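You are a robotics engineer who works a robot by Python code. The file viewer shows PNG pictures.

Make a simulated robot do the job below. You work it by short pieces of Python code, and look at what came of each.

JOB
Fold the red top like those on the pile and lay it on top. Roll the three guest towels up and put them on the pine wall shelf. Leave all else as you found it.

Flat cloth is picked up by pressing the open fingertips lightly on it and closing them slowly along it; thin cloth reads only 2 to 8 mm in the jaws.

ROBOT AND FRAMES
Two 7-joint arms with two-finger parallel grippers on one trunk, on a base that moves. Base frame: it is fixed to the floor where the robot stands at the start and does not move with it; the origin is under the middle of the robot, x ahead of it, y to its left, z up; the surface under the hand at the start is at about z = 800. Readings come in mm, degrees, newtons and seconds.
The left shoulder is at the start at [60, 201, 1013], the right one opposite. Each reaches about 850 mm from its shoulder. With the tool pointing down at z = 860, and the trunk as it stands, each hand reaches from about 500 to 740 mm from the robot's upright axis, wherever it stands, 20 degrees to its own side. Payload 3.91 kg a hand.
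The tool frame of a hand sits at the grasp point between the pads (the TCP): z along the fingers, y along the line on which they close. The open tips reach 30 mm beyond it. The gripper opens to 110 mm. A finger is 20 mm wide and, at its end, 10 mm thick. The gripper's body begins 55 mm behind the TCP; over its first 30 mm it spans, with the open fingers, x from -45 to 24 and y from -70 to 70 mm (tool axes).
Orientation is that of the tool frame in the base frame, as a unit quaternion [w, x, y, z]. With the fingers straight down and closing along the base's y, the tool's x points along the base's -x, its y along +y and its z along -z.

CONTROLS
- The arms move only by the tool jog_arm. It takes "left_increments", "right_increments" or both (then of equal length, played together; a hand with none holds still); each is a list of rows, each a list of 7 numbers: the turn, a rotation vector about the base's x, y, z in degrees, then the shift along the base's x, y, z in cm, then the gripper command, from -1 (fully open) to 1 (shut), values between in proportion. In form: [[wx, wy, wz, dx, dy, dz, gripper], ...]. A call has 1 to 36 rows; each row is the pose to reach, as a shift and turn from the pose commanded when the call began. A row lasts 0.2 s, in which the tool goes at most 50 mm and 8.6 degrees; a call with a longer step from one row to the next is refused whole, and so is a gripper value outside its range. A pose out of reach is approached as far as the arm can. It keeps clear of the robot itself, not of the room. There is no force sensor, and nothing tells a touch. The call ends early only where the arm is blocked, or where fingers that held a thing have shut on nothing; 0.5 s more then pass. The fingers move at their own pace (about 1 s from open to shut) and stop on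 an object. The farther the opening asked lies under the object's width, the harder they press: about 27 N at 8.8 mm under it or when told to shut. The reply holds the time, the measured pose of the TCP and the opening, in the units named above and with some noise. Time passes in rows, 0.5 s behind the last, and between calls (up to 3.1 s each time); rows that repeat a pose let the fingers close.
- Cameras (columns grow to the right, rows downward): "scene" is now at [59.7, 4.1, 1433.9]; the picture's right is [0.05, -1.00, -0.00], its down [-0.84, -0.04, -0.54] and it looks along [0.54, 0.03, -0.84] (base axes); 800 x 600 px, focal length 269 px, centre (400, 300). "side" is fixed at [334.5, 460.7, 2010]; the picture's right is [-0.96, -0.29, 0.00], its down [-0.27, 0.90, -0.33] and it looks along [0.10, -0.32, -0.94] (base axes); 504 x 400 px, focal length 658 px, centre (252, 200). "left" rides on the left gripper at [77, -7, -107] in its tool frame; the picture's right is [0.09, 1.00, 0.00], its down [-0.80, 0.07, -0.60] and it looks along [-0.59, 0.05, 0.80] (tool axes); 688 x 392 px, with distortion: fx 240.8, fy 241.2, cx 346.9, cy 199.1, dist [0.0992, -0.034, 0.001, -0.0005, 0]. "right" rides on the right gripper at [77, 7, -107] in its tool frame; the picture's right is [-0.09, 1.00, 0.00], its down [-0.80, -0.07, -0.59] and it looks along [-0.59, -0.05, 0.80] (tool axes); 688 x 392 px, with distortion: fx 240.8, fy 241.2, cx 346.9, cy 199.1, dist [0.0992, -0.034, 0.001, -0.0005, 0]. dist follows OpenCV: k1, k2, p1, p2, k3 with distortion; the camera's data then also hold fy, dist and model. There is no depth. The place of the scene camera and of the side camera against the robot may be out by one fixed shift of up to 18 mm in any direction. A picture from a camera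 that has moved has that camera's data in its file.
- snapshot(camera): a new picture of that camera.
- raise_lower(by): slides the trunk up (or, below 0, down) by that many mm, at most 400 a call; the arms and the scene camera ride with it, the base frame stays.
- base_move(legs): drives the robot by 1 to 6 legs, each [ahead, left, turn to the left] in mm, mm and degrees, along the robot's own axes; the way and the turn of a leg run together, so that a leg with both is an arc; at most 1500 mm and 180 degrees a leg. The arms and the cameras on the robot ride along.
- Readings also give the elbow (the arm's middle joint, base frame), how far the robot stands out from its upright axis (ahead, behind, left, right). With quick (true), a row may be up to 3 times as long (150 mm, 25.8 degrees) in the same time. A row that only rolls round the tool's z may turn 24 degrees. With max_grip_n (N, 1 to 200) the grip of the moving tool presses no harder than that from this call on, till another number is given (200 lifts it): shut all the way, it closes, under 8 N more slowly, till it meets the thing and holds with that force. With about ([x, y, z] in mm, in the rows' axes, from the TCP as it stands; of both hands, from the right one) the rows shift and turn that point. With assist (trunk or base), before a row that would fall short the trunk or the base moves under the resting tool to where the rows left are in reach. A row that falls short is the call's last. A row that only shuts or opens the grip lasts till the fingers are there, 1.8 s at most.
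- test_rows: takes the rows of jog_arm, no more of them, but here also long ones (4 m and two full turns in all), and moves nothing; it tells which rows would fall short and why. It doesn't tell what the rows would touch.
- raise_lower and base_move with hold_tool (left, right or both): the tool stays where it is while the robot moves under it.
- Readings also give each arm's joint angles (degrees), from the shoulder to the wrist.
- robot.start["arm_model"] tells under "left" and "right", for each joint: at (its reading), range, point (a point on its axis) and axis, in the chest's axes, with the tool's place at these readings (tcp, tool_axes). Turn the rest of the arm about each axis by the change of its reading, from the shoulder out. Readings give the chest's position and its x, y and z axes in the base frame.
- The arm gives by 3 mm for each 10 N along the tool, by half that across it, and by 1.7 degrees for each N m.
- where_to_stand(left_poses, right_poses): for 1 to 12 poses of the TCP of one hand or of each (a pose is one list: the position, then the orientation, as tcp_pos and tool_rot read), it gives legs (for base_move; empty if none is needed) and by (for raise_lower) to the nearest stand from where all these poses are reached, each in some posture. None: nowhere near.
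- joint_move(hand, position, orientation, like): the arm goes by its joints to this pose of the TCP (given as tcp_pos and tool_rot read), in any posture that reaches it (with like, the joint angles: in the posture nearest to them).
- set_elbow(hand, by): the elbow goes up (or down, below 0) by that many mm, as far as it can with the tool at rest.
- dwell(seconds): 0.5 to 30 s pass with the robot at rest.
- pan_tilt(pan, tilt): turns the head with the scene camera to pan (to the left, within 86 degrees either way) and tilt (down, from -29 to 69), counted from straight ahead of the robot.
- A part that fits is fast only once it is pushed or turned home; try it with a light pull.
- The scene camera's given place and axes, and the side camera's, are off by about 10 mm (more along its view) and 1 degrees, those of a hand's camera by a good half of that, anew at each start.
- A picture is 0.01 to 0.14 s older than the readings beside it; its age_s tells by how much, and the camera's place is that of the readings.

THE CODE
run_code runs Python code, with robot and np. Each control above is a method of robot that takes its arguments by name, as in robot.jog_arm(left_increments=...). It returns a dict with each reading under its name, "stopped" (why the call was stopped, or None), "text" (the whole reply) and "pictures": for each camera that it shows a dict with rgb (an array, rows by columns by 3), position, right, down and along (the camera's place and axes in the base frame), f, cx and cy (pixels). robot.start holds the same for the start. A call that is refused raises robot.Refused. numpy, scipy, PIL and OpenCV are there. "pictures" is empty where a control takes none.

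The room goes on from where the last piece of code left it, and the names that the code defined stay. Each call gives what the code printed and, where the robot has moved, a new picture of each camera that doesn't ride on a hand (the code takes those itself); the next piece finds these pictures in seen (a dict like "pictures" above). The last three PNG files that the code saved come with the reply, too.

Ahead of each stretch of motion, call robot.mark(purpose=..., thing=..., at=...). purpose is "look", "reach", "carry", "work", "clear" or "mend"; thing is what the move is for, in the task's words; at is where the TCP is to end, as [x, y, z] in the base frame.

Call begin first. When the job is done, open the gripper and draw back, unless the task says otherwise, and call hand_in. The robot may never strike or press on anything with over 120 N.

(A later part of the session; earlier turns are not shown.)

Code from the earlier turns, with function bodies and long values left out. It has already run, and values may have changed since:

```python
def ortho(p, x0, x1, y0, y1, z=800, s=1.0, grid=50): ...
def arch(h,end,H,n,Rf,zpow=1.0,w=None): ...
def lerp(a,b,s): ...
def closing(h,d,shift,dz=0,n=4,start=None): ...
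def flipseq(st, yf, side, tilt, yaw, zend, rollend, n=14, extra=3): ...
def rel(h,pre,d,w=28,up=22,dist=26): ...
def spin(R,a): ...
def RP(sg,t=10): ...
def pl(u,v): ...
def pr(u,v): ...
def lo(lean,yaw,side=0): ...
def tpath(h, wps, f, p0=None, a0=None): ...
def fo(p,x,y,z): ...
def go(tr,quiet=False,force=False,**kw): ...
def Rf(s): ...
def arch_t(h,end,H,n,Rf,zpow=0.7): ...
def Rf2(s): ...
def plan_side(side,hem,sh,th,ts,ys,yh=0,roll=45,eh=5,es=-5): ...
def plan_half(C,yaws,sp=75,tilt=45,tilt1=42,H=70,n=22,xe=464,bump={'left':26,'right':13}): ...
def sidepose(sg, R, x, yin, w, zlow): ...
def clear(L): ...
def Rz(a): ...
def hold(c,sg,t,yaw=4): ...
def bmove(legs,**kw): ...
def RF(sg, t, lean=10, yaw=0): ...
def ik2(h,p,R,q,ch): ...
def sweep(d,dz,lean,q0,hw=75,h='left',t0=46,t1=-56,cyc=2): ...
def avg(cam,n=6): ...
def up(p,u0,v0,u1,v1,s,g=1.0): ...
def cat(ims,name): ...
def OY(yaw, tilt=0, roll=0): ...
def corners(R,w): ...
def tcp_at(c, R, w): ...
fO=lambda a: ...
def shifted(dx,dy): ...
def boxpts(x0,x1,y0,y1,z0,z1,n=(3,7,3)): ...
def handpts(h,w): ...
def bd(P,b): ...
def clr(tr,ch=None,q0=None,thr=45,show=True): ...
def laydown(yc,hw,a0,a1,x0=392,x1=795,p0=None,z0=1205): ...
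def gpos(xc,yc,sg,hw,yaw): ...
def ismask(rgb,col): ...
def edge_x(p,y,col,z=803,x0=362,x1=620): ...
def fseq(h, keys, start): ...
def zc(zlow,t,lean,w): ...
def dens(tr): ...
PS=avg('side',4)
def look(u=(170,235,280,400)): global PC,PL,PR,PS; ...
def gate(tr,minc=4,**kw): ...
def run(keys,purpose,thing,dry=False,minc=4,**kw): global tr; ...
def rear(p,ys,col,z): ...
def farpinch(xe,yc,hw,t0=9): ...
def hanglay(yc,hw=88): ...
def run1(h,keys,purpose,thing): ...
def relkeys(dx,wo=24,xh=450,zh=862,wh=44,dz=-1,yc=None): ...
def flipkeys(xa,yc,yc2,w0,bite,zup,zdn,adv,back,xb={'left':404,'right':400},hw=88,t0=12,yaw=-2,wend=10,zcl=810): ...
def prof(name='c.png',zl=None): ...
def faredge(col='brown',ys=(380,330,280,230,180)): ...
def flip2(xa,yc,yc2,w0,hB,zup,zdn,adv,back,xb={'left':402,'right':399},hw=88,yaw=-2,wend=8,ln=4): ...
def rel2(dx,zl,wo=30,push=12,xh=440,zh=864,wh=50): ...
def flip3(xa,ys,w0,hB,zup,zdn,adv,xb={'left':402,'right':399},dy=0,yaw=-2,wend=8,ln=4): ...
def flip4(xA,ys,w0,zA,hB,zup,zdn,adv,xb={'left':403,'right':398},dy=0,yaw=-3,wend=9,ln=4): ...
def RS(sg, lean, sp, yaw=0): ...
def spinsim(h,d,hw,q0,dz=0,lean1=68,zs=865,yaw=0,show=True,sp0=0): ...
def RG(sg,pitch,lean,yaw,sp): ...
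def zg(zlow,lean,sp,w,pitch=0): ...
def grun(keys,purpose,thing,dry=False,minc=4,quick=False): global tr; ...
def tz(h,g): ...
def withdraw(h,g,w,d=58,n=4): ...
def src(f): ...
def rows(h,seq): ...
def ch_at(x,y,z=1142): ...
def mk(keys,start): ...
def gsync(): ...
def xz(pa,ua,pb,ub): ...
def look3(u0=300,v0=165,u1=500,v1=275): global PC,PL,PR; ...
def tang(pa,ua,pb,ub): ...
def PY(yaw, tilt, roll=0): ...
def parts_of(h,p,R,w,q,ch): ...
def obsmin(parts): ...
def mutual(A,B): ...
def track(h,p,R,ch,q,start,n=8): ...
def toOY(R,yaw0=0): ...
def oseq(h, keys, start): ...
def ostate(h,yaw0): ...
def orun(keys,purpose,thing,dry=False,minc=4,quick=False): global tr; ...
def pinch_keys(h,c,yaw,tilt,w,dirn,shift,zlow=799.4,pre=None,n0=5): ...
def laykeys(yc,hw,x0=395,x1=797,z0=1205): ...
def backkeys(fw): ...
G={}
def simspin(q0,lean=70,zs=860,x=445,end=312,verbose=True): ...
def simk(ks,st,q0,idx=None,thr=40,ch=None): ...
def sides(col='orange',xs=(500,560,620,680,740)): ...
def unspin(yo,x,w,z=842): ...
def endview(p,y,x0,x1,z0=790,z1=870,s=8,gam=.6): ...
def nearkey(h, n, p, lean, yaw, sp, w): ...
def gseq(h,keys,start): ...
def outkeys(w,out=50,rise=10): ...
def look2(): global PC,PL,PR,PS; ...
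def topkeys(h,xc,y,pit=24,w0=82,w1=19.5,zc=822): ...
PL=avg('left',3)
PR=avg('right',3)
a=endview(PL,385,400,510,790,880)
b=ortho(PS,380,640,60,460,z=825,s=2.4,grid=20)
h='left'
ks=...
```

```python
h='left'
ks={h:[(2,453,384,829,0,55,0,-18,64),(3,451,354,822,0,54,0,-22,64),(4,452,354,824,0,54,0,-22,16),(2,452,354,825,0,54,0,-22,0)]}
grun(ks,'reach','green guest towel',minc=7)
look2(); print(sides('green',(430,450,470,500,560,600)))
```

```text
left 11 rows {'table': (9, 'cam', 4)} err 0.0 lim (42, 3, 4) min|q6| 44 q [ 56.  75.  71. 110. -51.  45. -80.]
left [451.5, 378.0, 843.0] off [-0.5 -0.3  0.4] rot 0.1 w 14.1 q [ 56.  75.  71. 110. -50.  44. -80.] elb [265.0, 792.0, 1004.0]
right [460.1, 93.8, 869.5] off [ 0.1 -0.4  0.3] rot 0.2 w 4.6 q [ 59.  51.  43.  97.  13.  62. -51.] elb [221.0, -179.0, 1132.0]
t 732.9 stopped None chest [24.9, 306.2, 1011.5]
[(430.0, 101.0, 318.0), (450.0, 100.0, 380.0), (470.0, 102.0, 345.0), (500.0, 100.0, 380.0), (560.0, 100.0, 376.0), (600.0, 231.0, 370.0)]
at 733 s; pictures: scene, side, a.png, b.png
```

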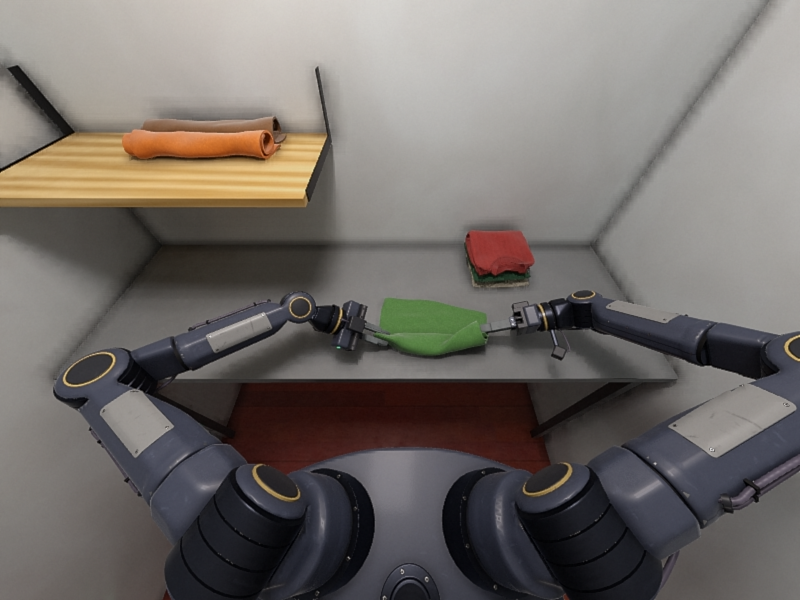

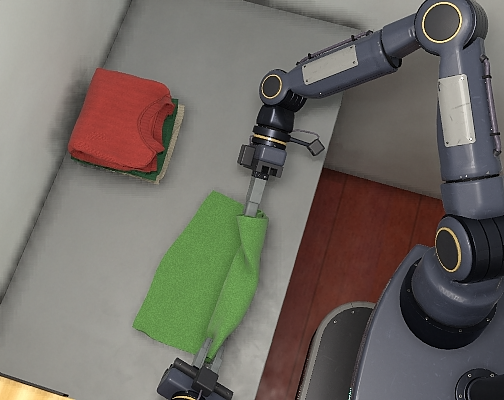

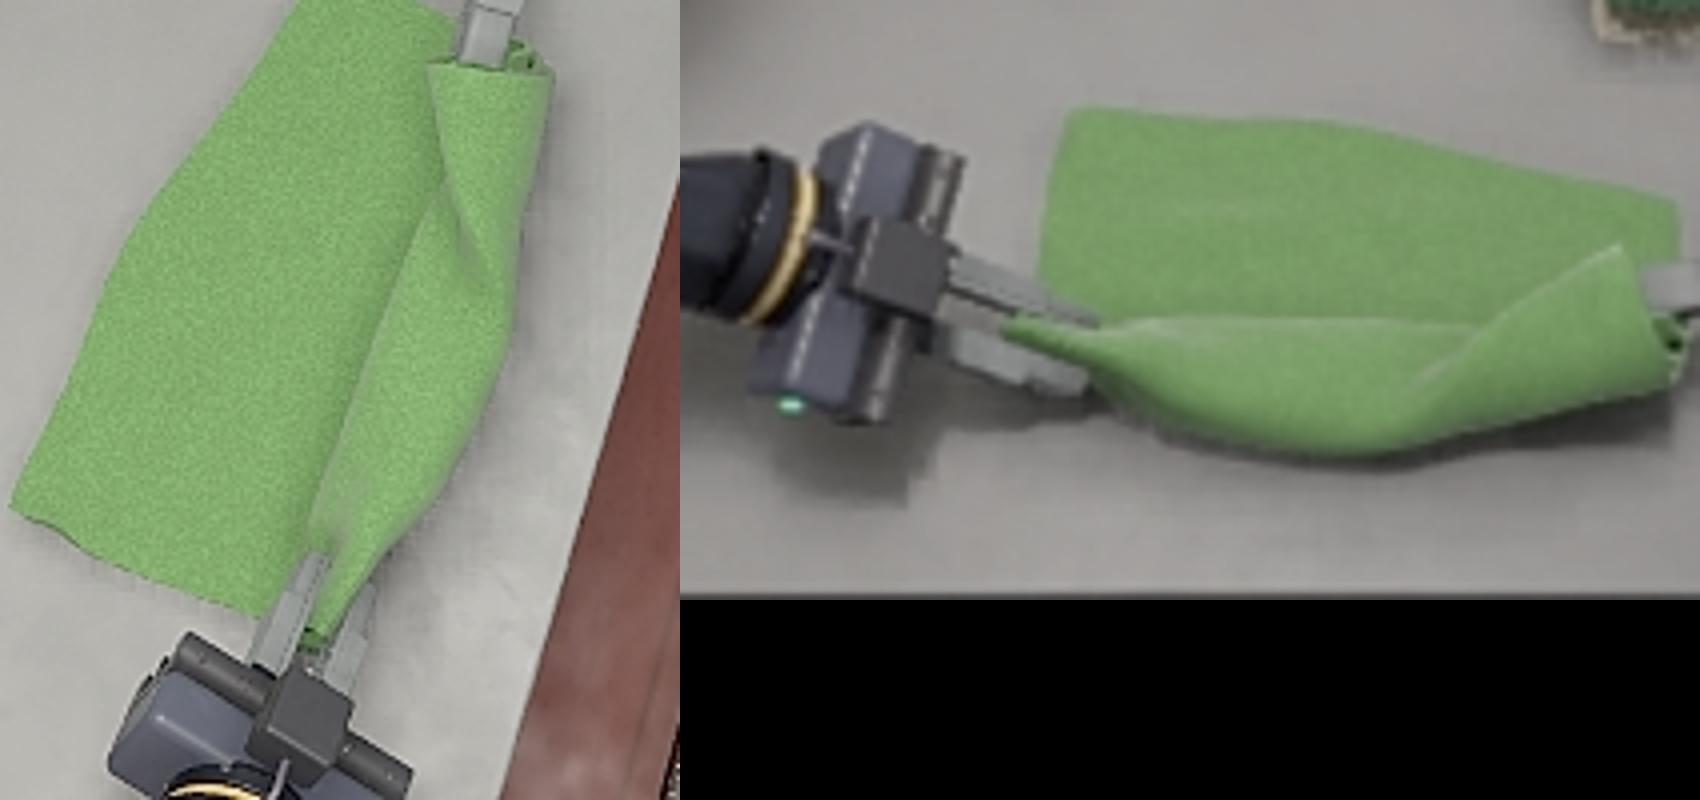

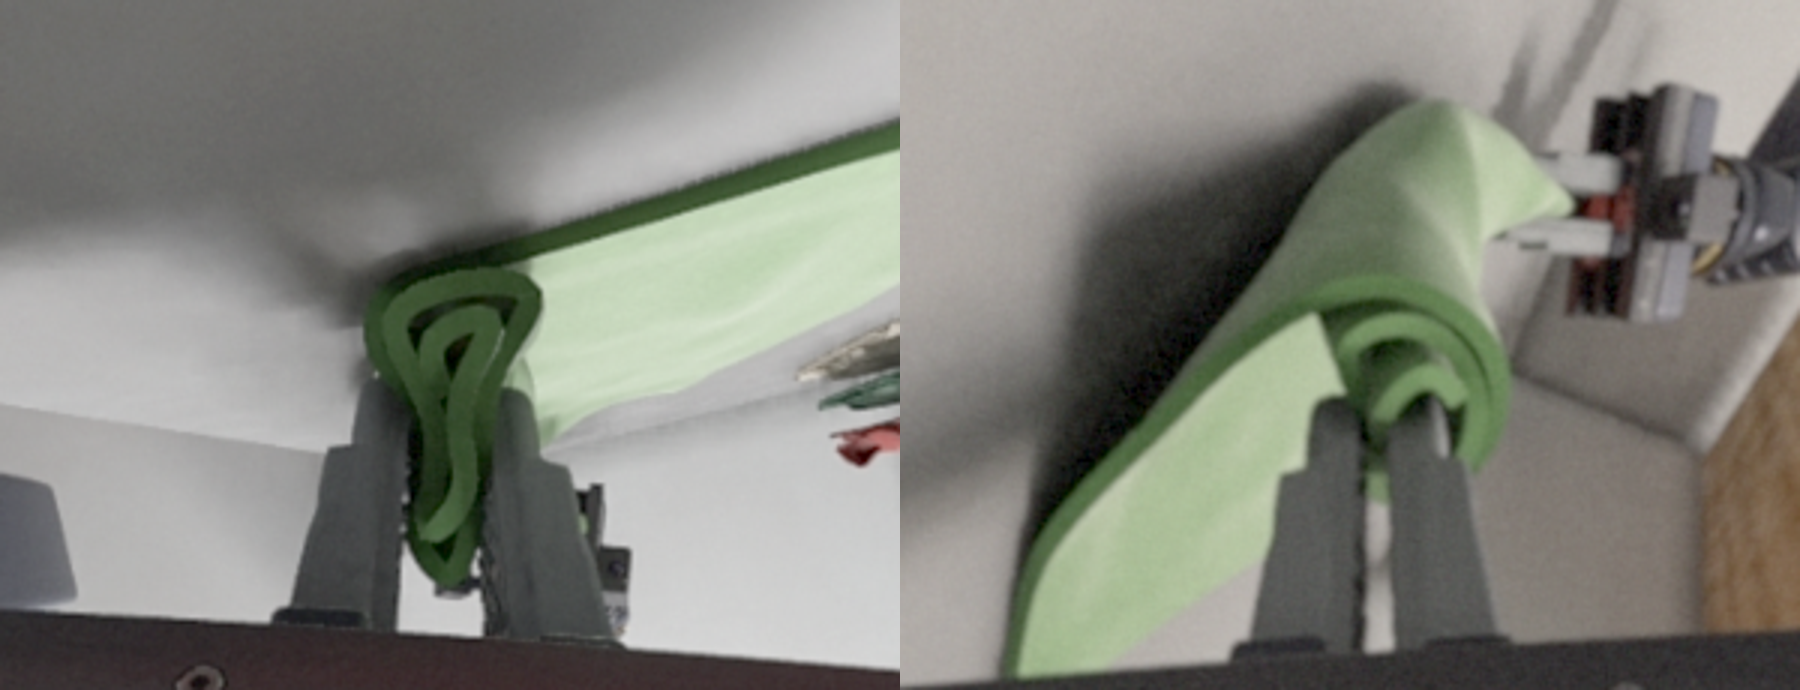

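```python
ks={'left':[(3,457,358,846,0,62,0,5,0),(7,462,361,858,0,68,0,105,0),(5,462,361,859,0,69,0,185,0)],
    'right':[(3,460,122,858,0,68,0,70,0),(7,460,122,858,0,68,0,78,0),(5,460,122,859,0,69,0,150,0)]}
grun(ks,'work','green guest towel',quick=True)
look2(); print(sides('green',(430,450,470,500,530))); print(faredge('green',(360,310,250,190,130)))
```

```text
left 15 rows {'table': (12, 'cam', 0)} err 0.0 lim (42, 1, 2) min|q6| 40 q [ 41.  53.  37. 106.  27.  44.  60.]
right 15 rows {'table': (13, 'body', 13)} err 0.0 lim (48, 14, 6) min|q6| 62 q [46. 46. 24. 97. 29. 67. 16.]
mutual (271, 'fing', 'fing', 0)
left [462.4, 387.9, 870.5] off [ 0.4 -1.1  0.7] rot 0.3 w 11.4 q [ 42.  53.  38. 106.  26.  44.  60.] elb [284.0, 748.0, 1140.0]
right [460.2, 94.0, 869.8] off [0.2 0.  0. ] rot 0.3 w 4.6 q [46. 45. 22. 97. 30. 67. 16.] elb [253.0, -137.0, 1177.0]
t 736.6 stopped None chest [25.1, 306.2, 1012.1]
[(430.0, 254.0, 324.0), (450.0, 100.0, 381.0), (470.0, 100.0, 398.0), (500.0, 103.0, 402.0), (530.0, 245.0, 274.0)]
[np.float64(514.0), np.float64(523.0), np.float64(530.0), np.float64(522.0), np.float64(520.0)]
at 737 s; pictures: scene, side, a.png, b.png
```

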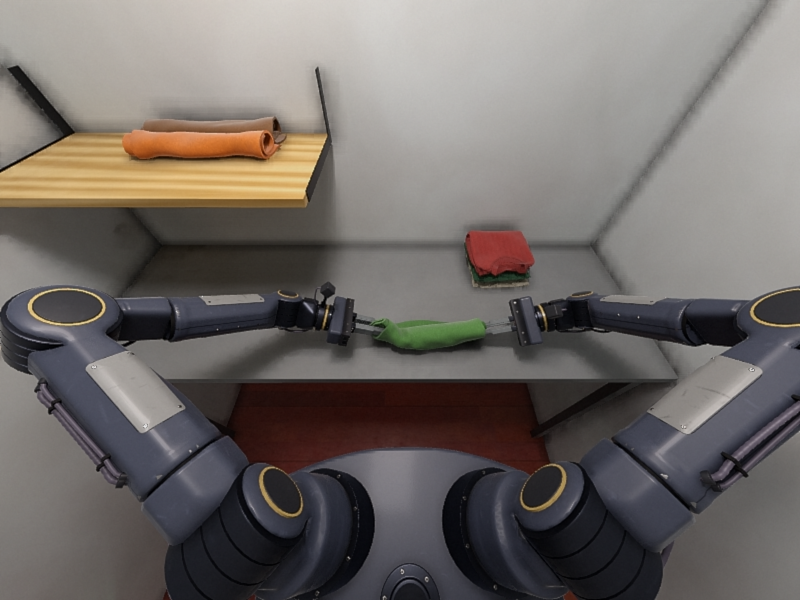

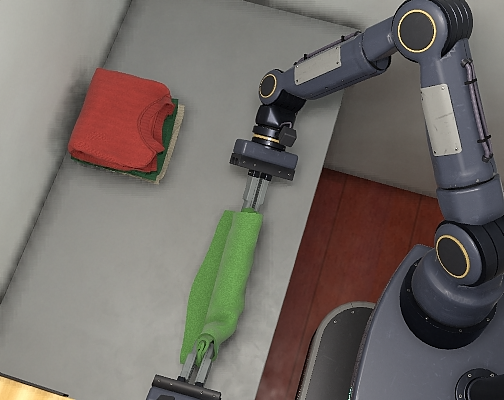

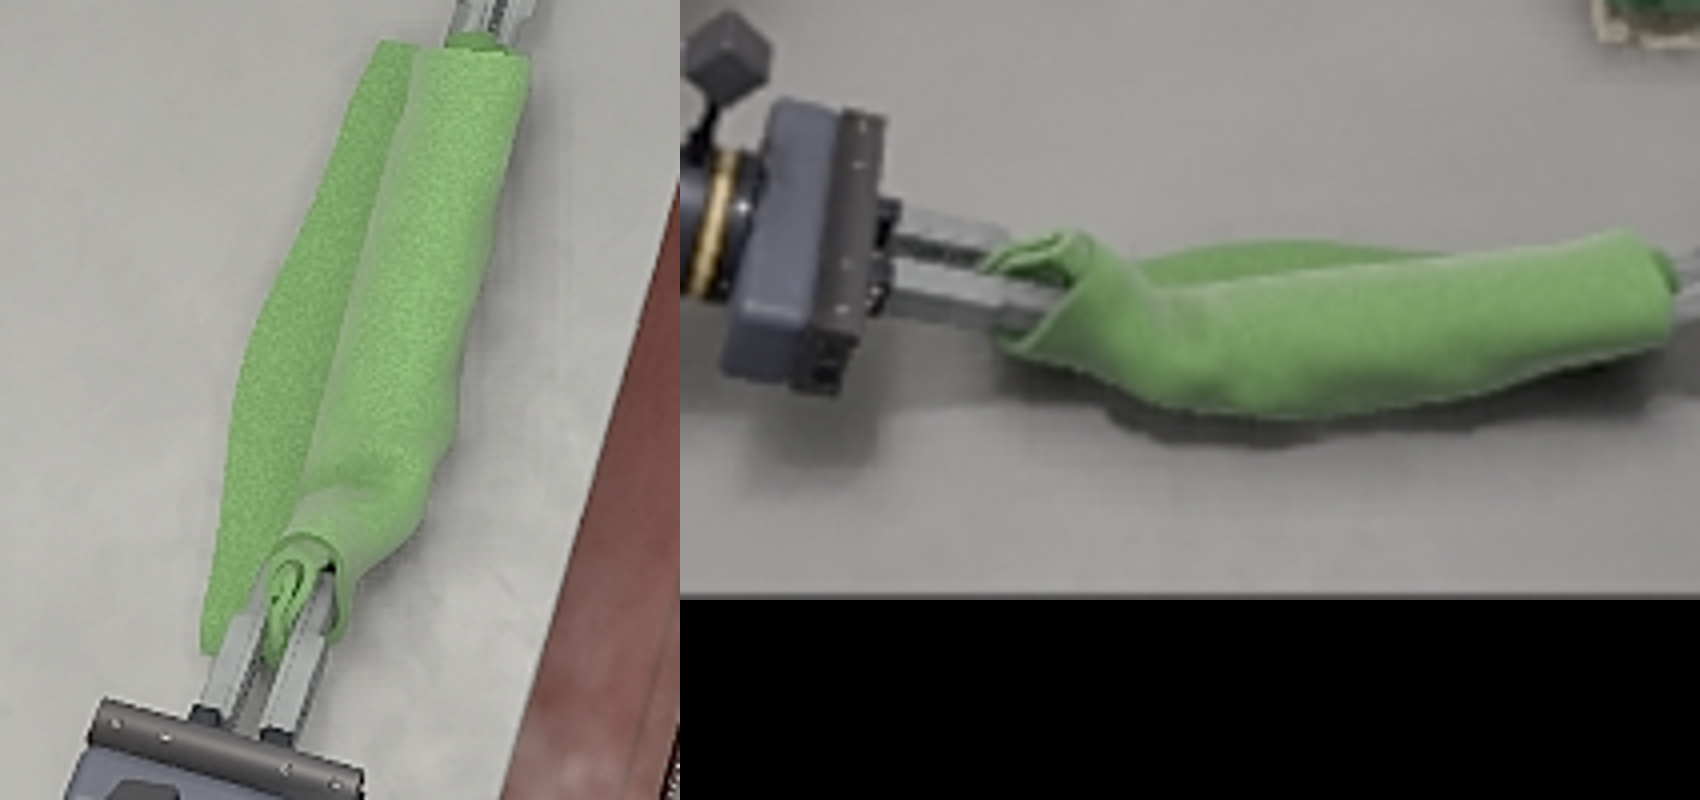

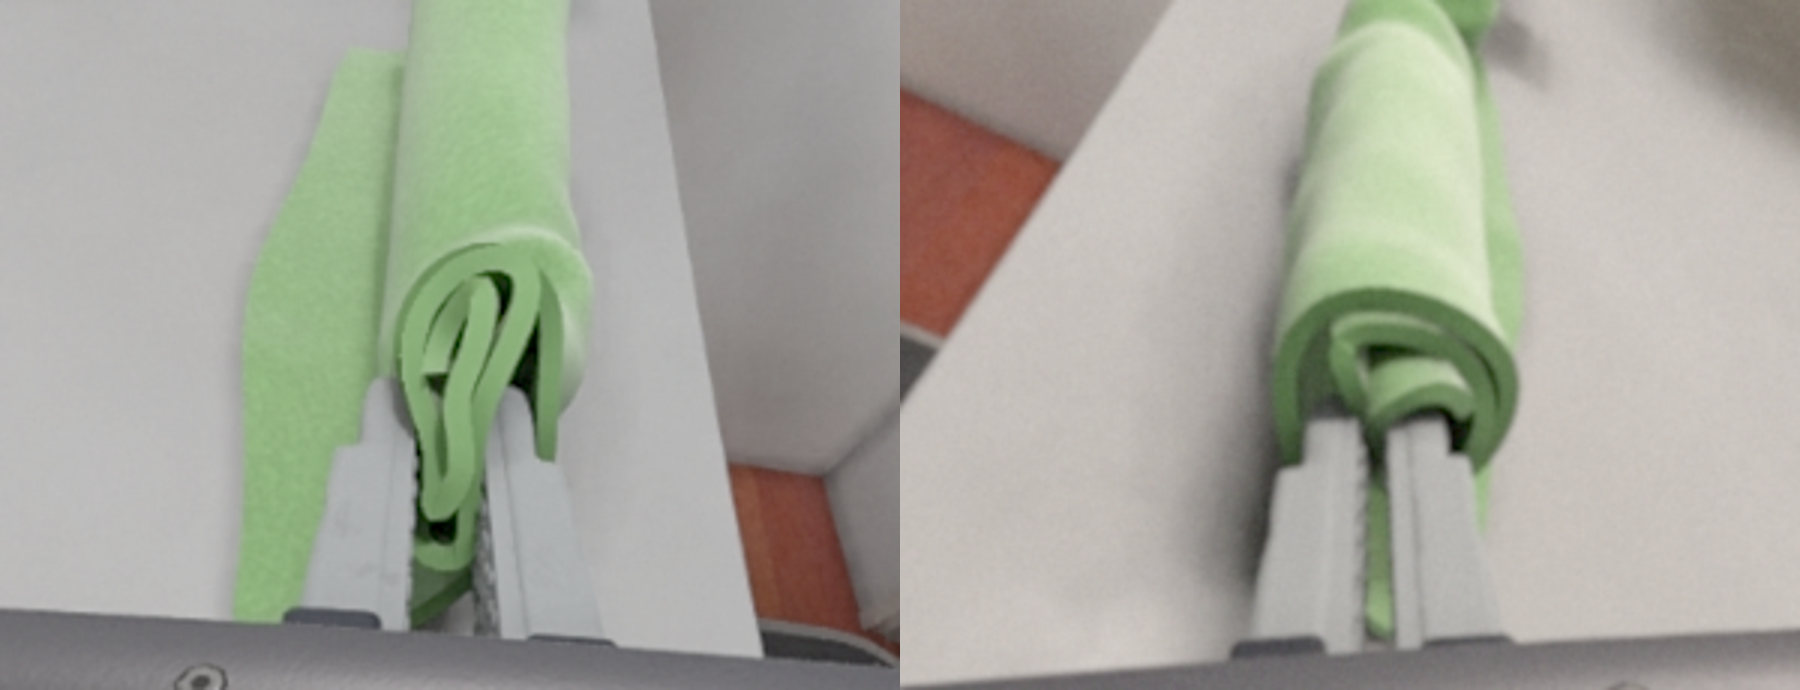

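```python
ks={'left':[(5,462,363,857,0,68,0,262,0),(4,464,362,829,0,55,3,292,0)],
    'right':[(5,461,123,857,0,68,0,228,0),(4,463,125,834,0,56,0,256,0)]}
grun(ks,'work','green guest towel',quick=True)
look2(); print(sides('green',(430,450,470,490))); print(faredge('green',(360,310,250,190,130)))
a=endview(PL,390,410,520,790,880); b=endview(PR,100,410,520,790,880)
cat([a,b],'c.png')
```

```text
left 9 rows {'table': (12, 'body', 2)} err 0.0 lim (16, 8, 7) min|q6| 41 q [ 17.  44.  10. 109.  46.  41. 156.]
right 9 rows {'table': (12, 'body', 5)} err 0.0 lim (43, 4, 6) min|q6| 63 q [ 23.  41.  -3. 100.  39.  63. 115.]
mutual (261, 'fing', 'fing', 8)
left [462.9, 385.7, 846.6] off [ 0.2 -0.8  0.4] rot 0.1 w 10.6 q [ 16.  43.   9. 110.  47.  41. 156.] elb [305.0, 653.0, 1222.0]
right [463.3, 100.0, 851.0] off [ 0.3 -0.1  0.2] rot 0.4 w 4.6 q [ 23.  40.  -3. 100.  39.  64. 115.] elb [286.0, -64.0, 1224.0]
t 738.9 stopped None chest [25.1, 306.2, 1012.4]
[(430.0, 285.0, 375.0), (450.0, 107.0, 381.0), (470.0, 113.0, 362.0), (490.0, 100.0, 392.0)]
[np.float64(508.0), np.float64(494.0), np.float64(500.0), np.float64(508.0), np.float64(512.0)]
at 739 s; pictures: scene, side, a.png, b.png, c.png
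```

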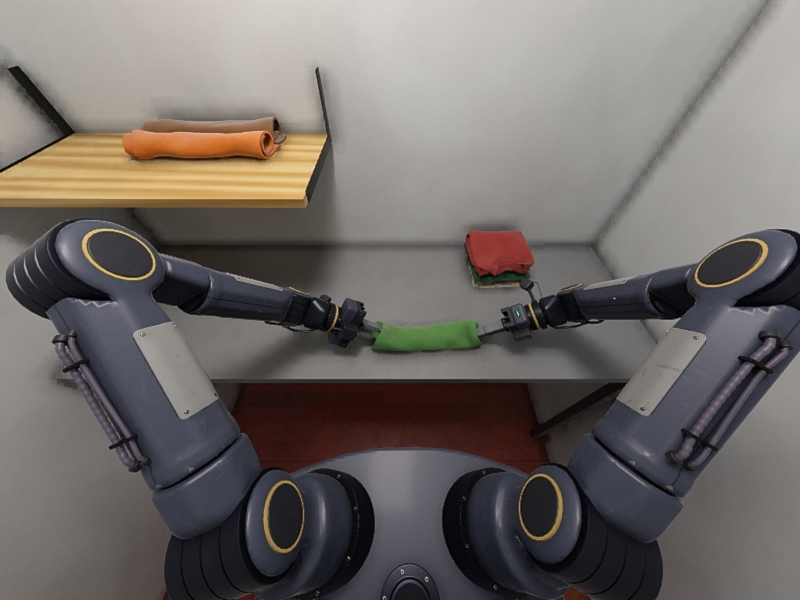

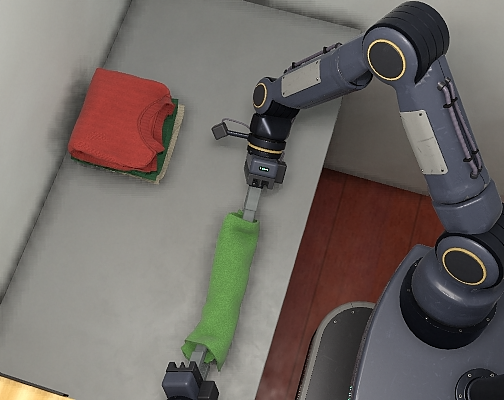

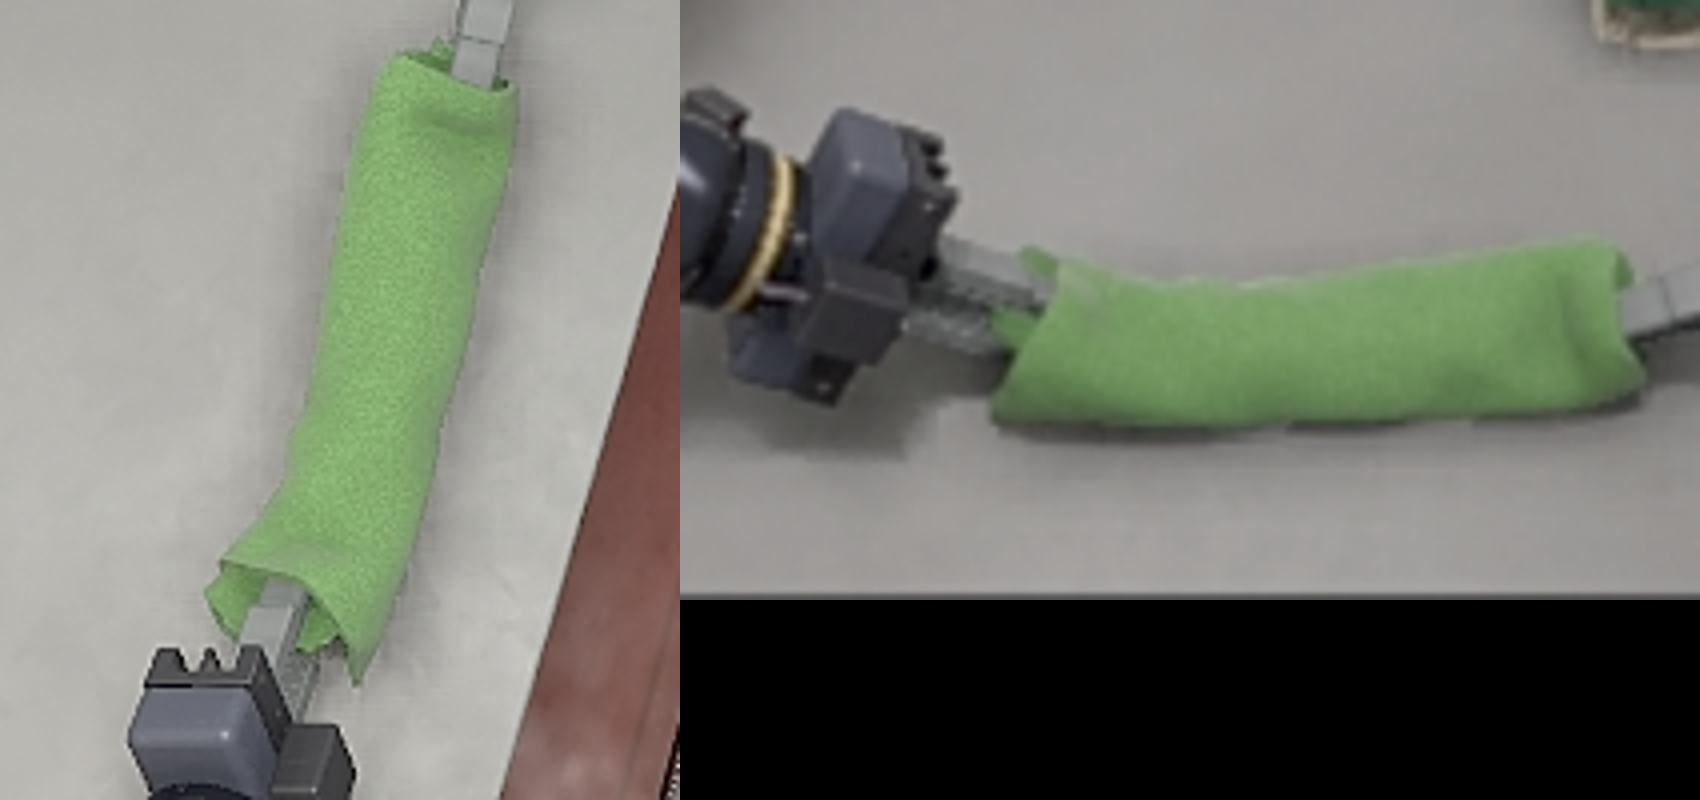

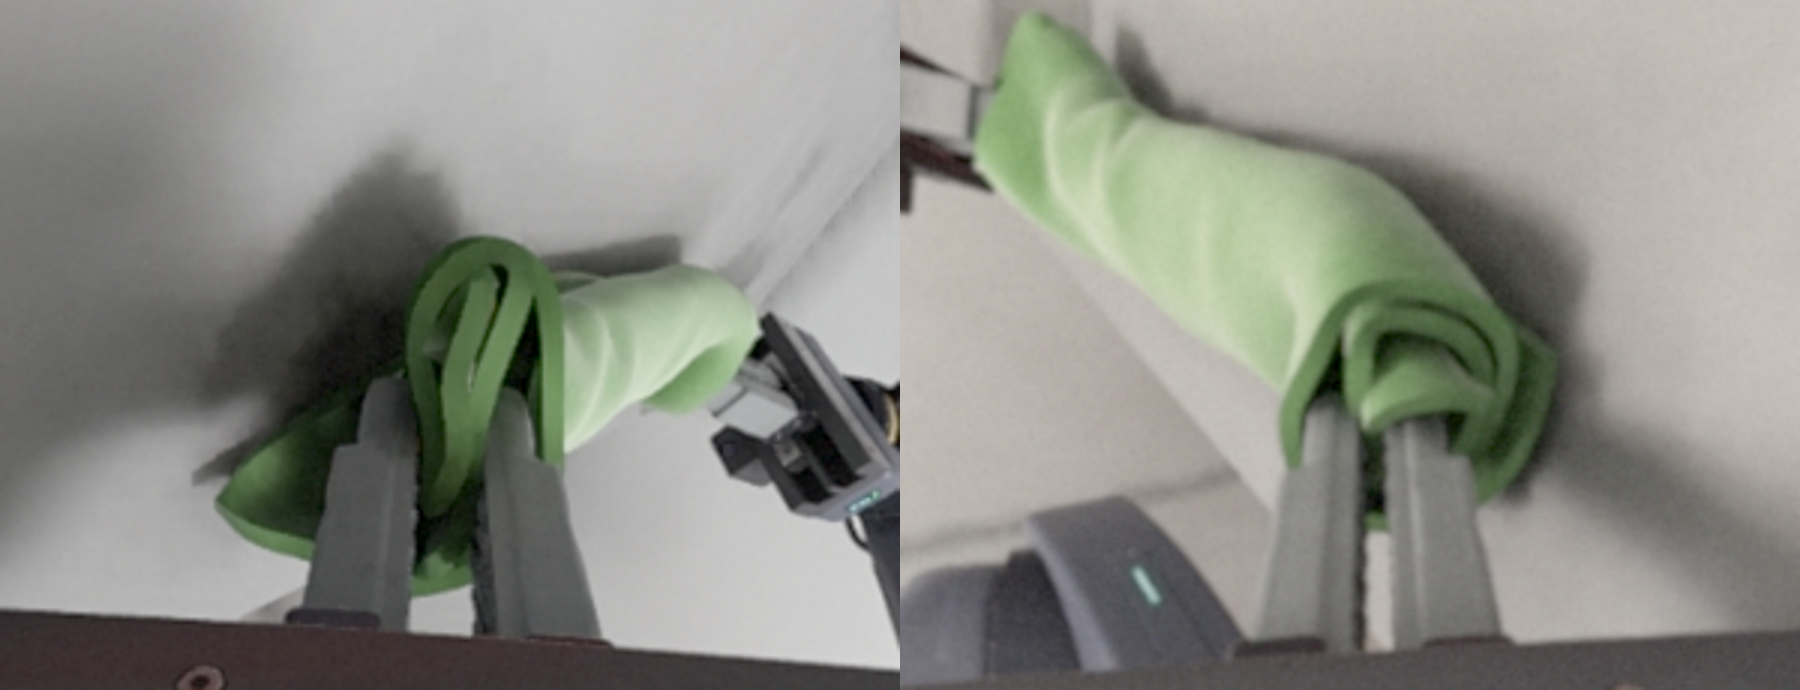

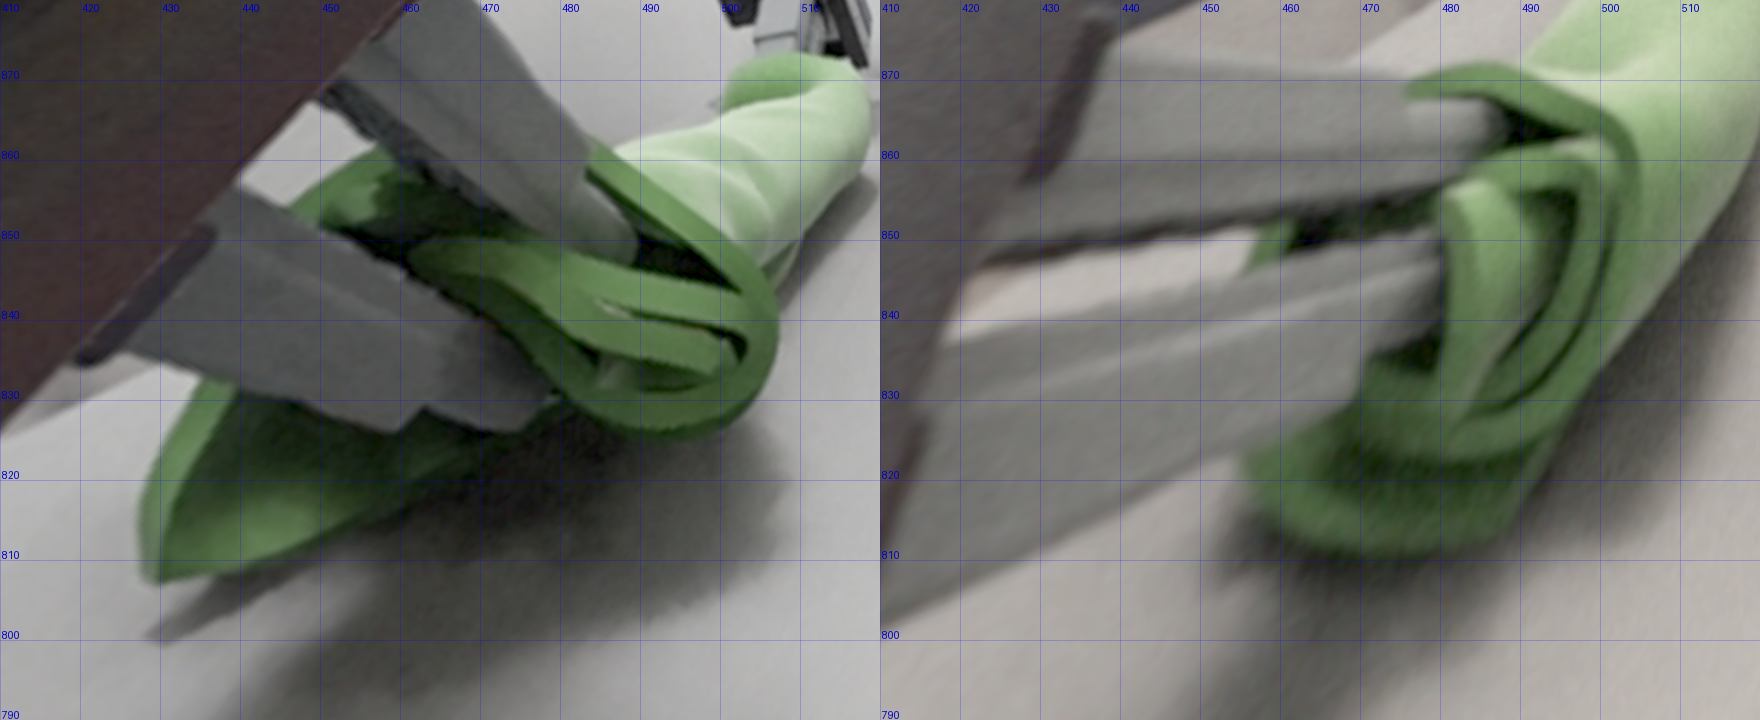

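```python
h='left'
ks={h:[(2,464,363,827,0,55,3,288,22),(4,462,408,842,0,55,3,280,24),(4,458,418,864,0,56,4,225,28),(9,450,395,892,4,48,2,70,56),(5,430,340,875,24,14,0,0,82)]}
grun(ks,'reach','green guest towel',quick=True,dry=True)
print(topkeys('left',458,327))
```

```text
left 24 rows {'table': (15, 'body', 1)} err 0.0 lim (18, 0, 7) min|q6| 25 q [  7.  31.  40. 128. -81.  33.   1.]
[array([20.6, 18.8])]
[(5, np.float64(435.1206607203439), 337, np.float64(873.3878373847388), 24, 14, 0, 0, 82), (3, np.float64(457.3820949857707), 327, np.float64(824.3878373847388), 24, 8, 0, 0, 82), (5, np.float64(462.76954690645823), 327, np.float64(811.2874222532337), 24, 8, 0, 0, 21.5), (1, np.float64(462.76954690645823), 327, np.float64(811.2874222532337), 24, 8, 0, 0, 19.5)]
at 739 s; pictures: none, as the robot has not moved
```

```python
ks={h:[(2,464,363,827,0,55,3,288,22),(4,462,408,842,0,55,3,280,24),(4,458,418,864,0,56,4,225,28),(9,450,395,892,4,48,2,70,56),(5,435,337,877,24,14,0,0,82)]}
grun(ks,'reach','green guest towel',quick=True)
look2()
b=ortho(PS,400,560,60,460,z=828,s=3,grid=20); c=up(PL,150,0,550,300,2,.6)
cat([b,c],'c.png')
```

```text
left 24 rows {'table': (15, 'body', 1)} err 0.0 lim (18, 0, 7) min|q6| 26 q [  6.  31.  40. 127. -80.  34.   0.]
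left [423.3, 343.2, 903.5] off [ 0.1 -1.1 -0.1] rot 0.3 w 81.7 q [  0.  29.  33. 127. -78.  31.  -0.] elb [247.0, 611.0, 1288.0]
right [463.1, 99.4, 851.1] off [ 0.1 -0.7  0.3] rot 0.2 w 4.6 q [ 23.  40.  -3. 100.  38.  64. 115.] elb [285.0, -63.0, 1225.0]
t 744.2 stopped None chest [24.9, 305.9, 1011.8]
at 744 s; pictures: scene, side, a.png, b.png, c.png
```

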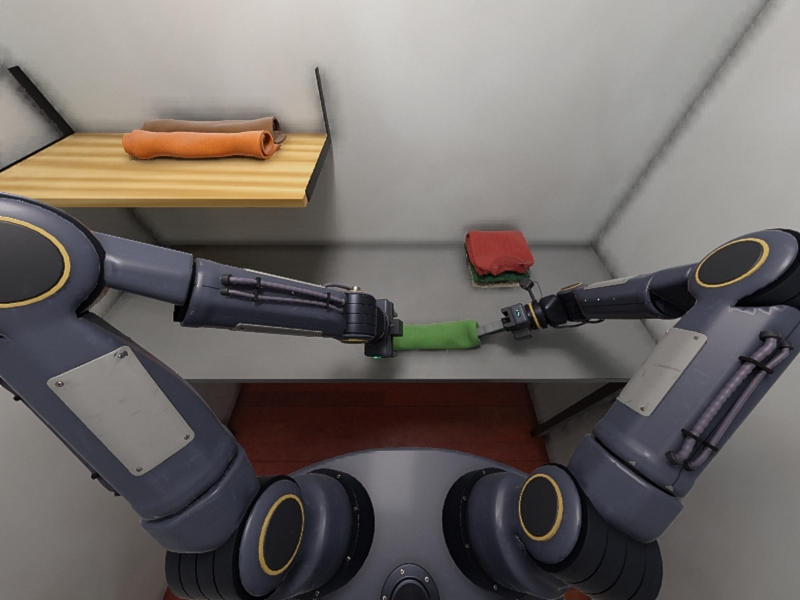

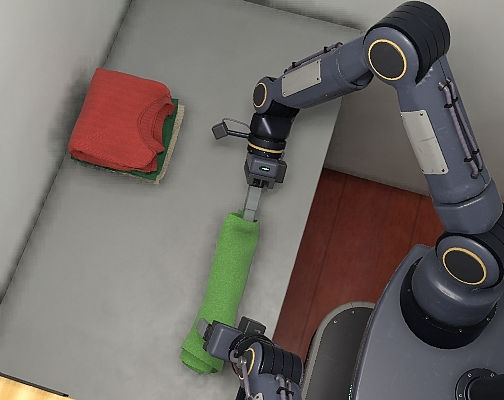

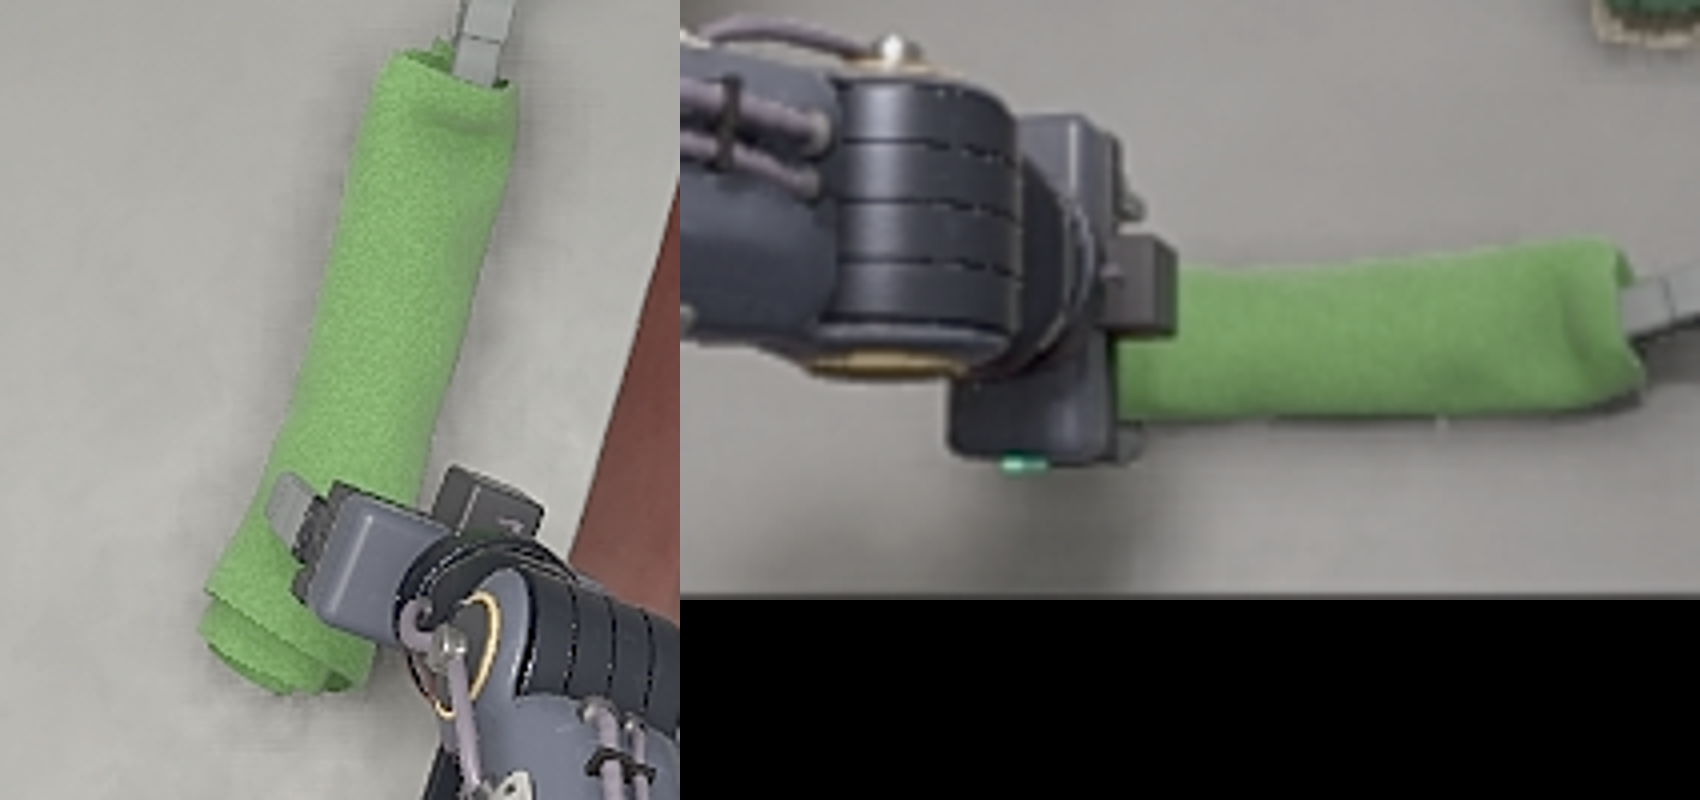

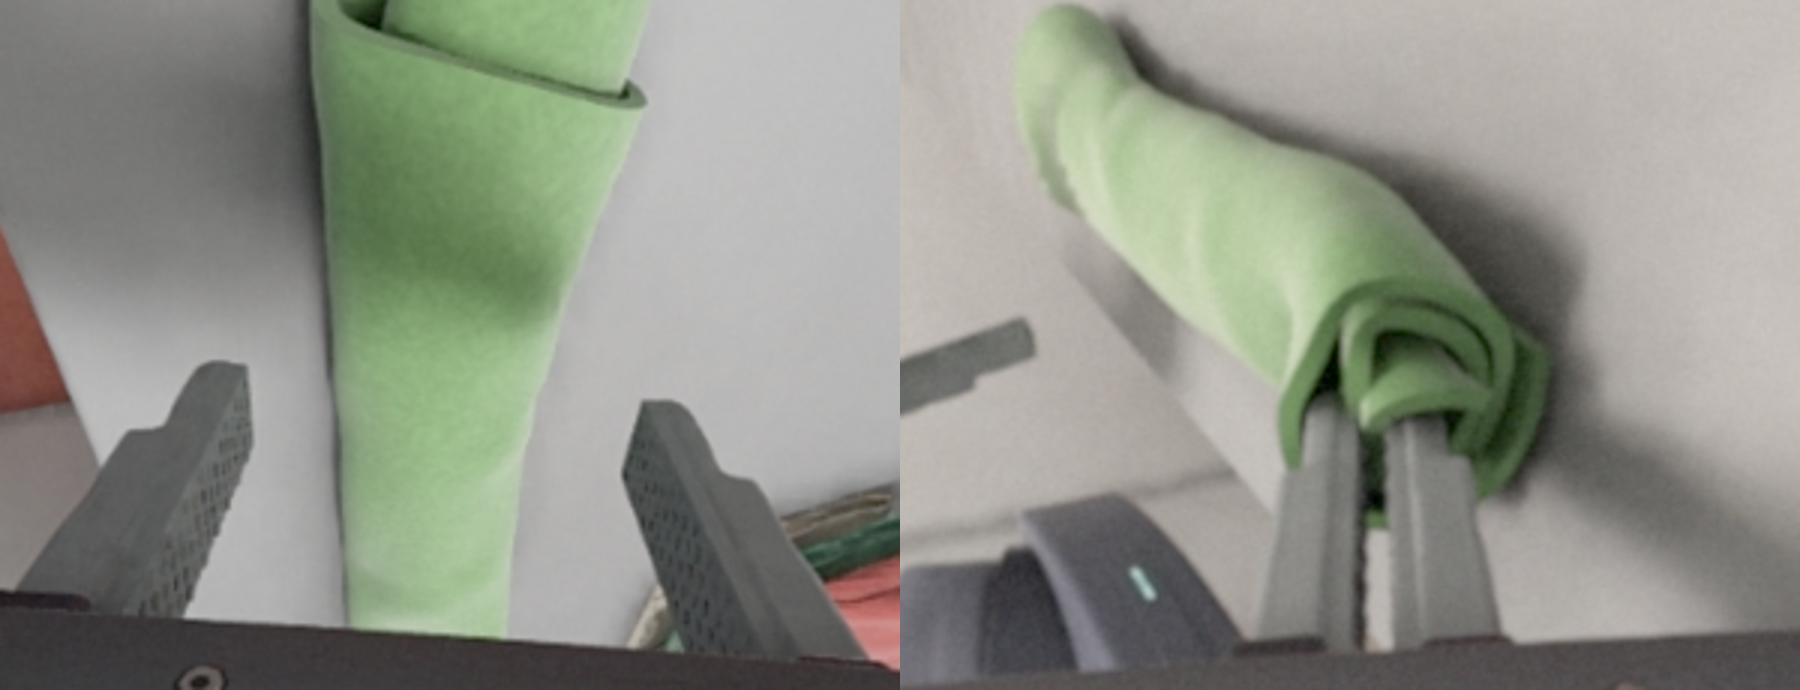

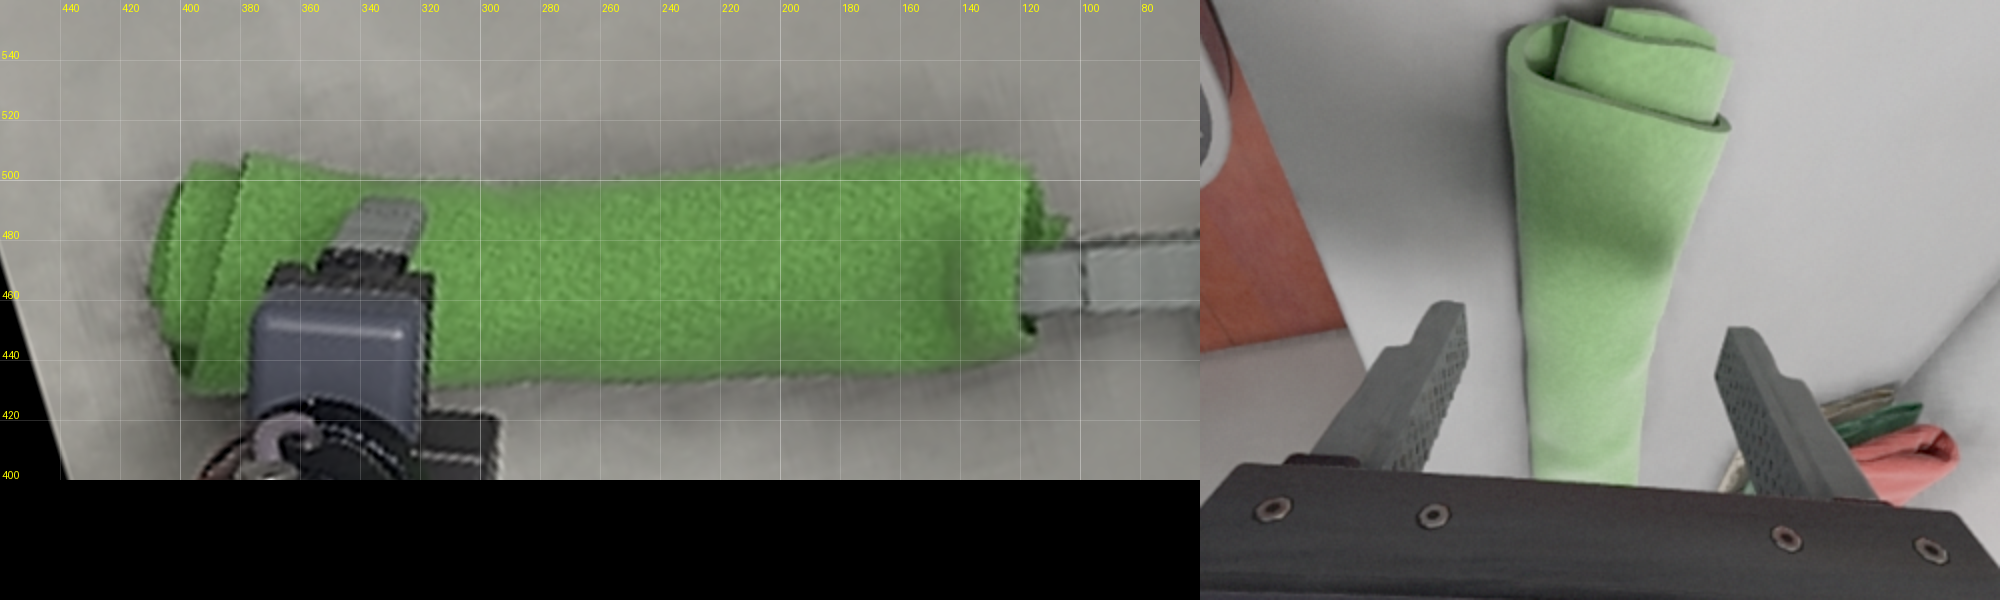

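```python
h='left'
tk=topkeys(h,463,334,w0=88)
ks={h:[(2,tk[0][1]+6,338,tk[0][3]-14,24,12,0,0,88)]+tk[1:]}
grun(ks,'reach','green guest towel')
h='right'
x,y,z,pt,ln,yw,sp,_=G[h]
ks={h:[(1,x,y,z,pt,ln,yw,sp,13),(3,x,y,z+1,pt,ln,yw,sp,13),(4,x-2,y-46,z+14,pt,ln,yw,sp-4,13)]}
grun(ks,'clear','green guest towel',quick=True)
look2()
b=ortho(PS,400,560,40,460,z=828,s=2.6,grid=20); a=endview(PR,108,410,530,790,880,s=6)
cat([b,a],'c.png')
```

```text
left 11 rows {} err 0.0 lim (26, 0, 4) min|q6| 31 q [ -4.  44.  25. 121. -94.  35.  12.]
left [455.7, 337.2, 840.2] off [ 0.  -1.   1.8] rot 0.3 w 22.0 q [ -5.  43.  25. 121. -94.  34.  12.] elb [311.0, 574.0, 1252.0]
right [463.1, 99.4, 851.1] off [ 0.1 -0.7  0.3] rot 0.2 w 4.6 q [ 23.  40.  -3. 100.  38.  64. 115.] elb [285.0, -63.0, 1225.0]
t 747.8 stopped None chest [25.0, 305.9, 1011.8]
right 8 rows {'table': (16, 'body', 0)} err 0.0 lim (45, 7, 6) min|q6| 63 q [ 27.  39.  -4.  95.  35.  70. 112.]
left [455.7, 337.2, 840.2] off [ 0.  -1.   1.8] rot 0.4 w 22.0 q [ -5.  43.  25. 121. -94.  34.  12.] elb [311.0, 575.0, 1252.0]
right [460.6, 53.2, 864.8] off [-0.4 -0.9  0. ] rot 0.2 w 12.5 q [ 27.  38.  -5.  96.  36.  70. 111.] elb [272.0, -75.0, 1228.0]
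t 750.2 stopped None chest [25.0, 305.8, 1011.8]
at 750 s; pictures: scene, side, a.png, b.png, c.png
```

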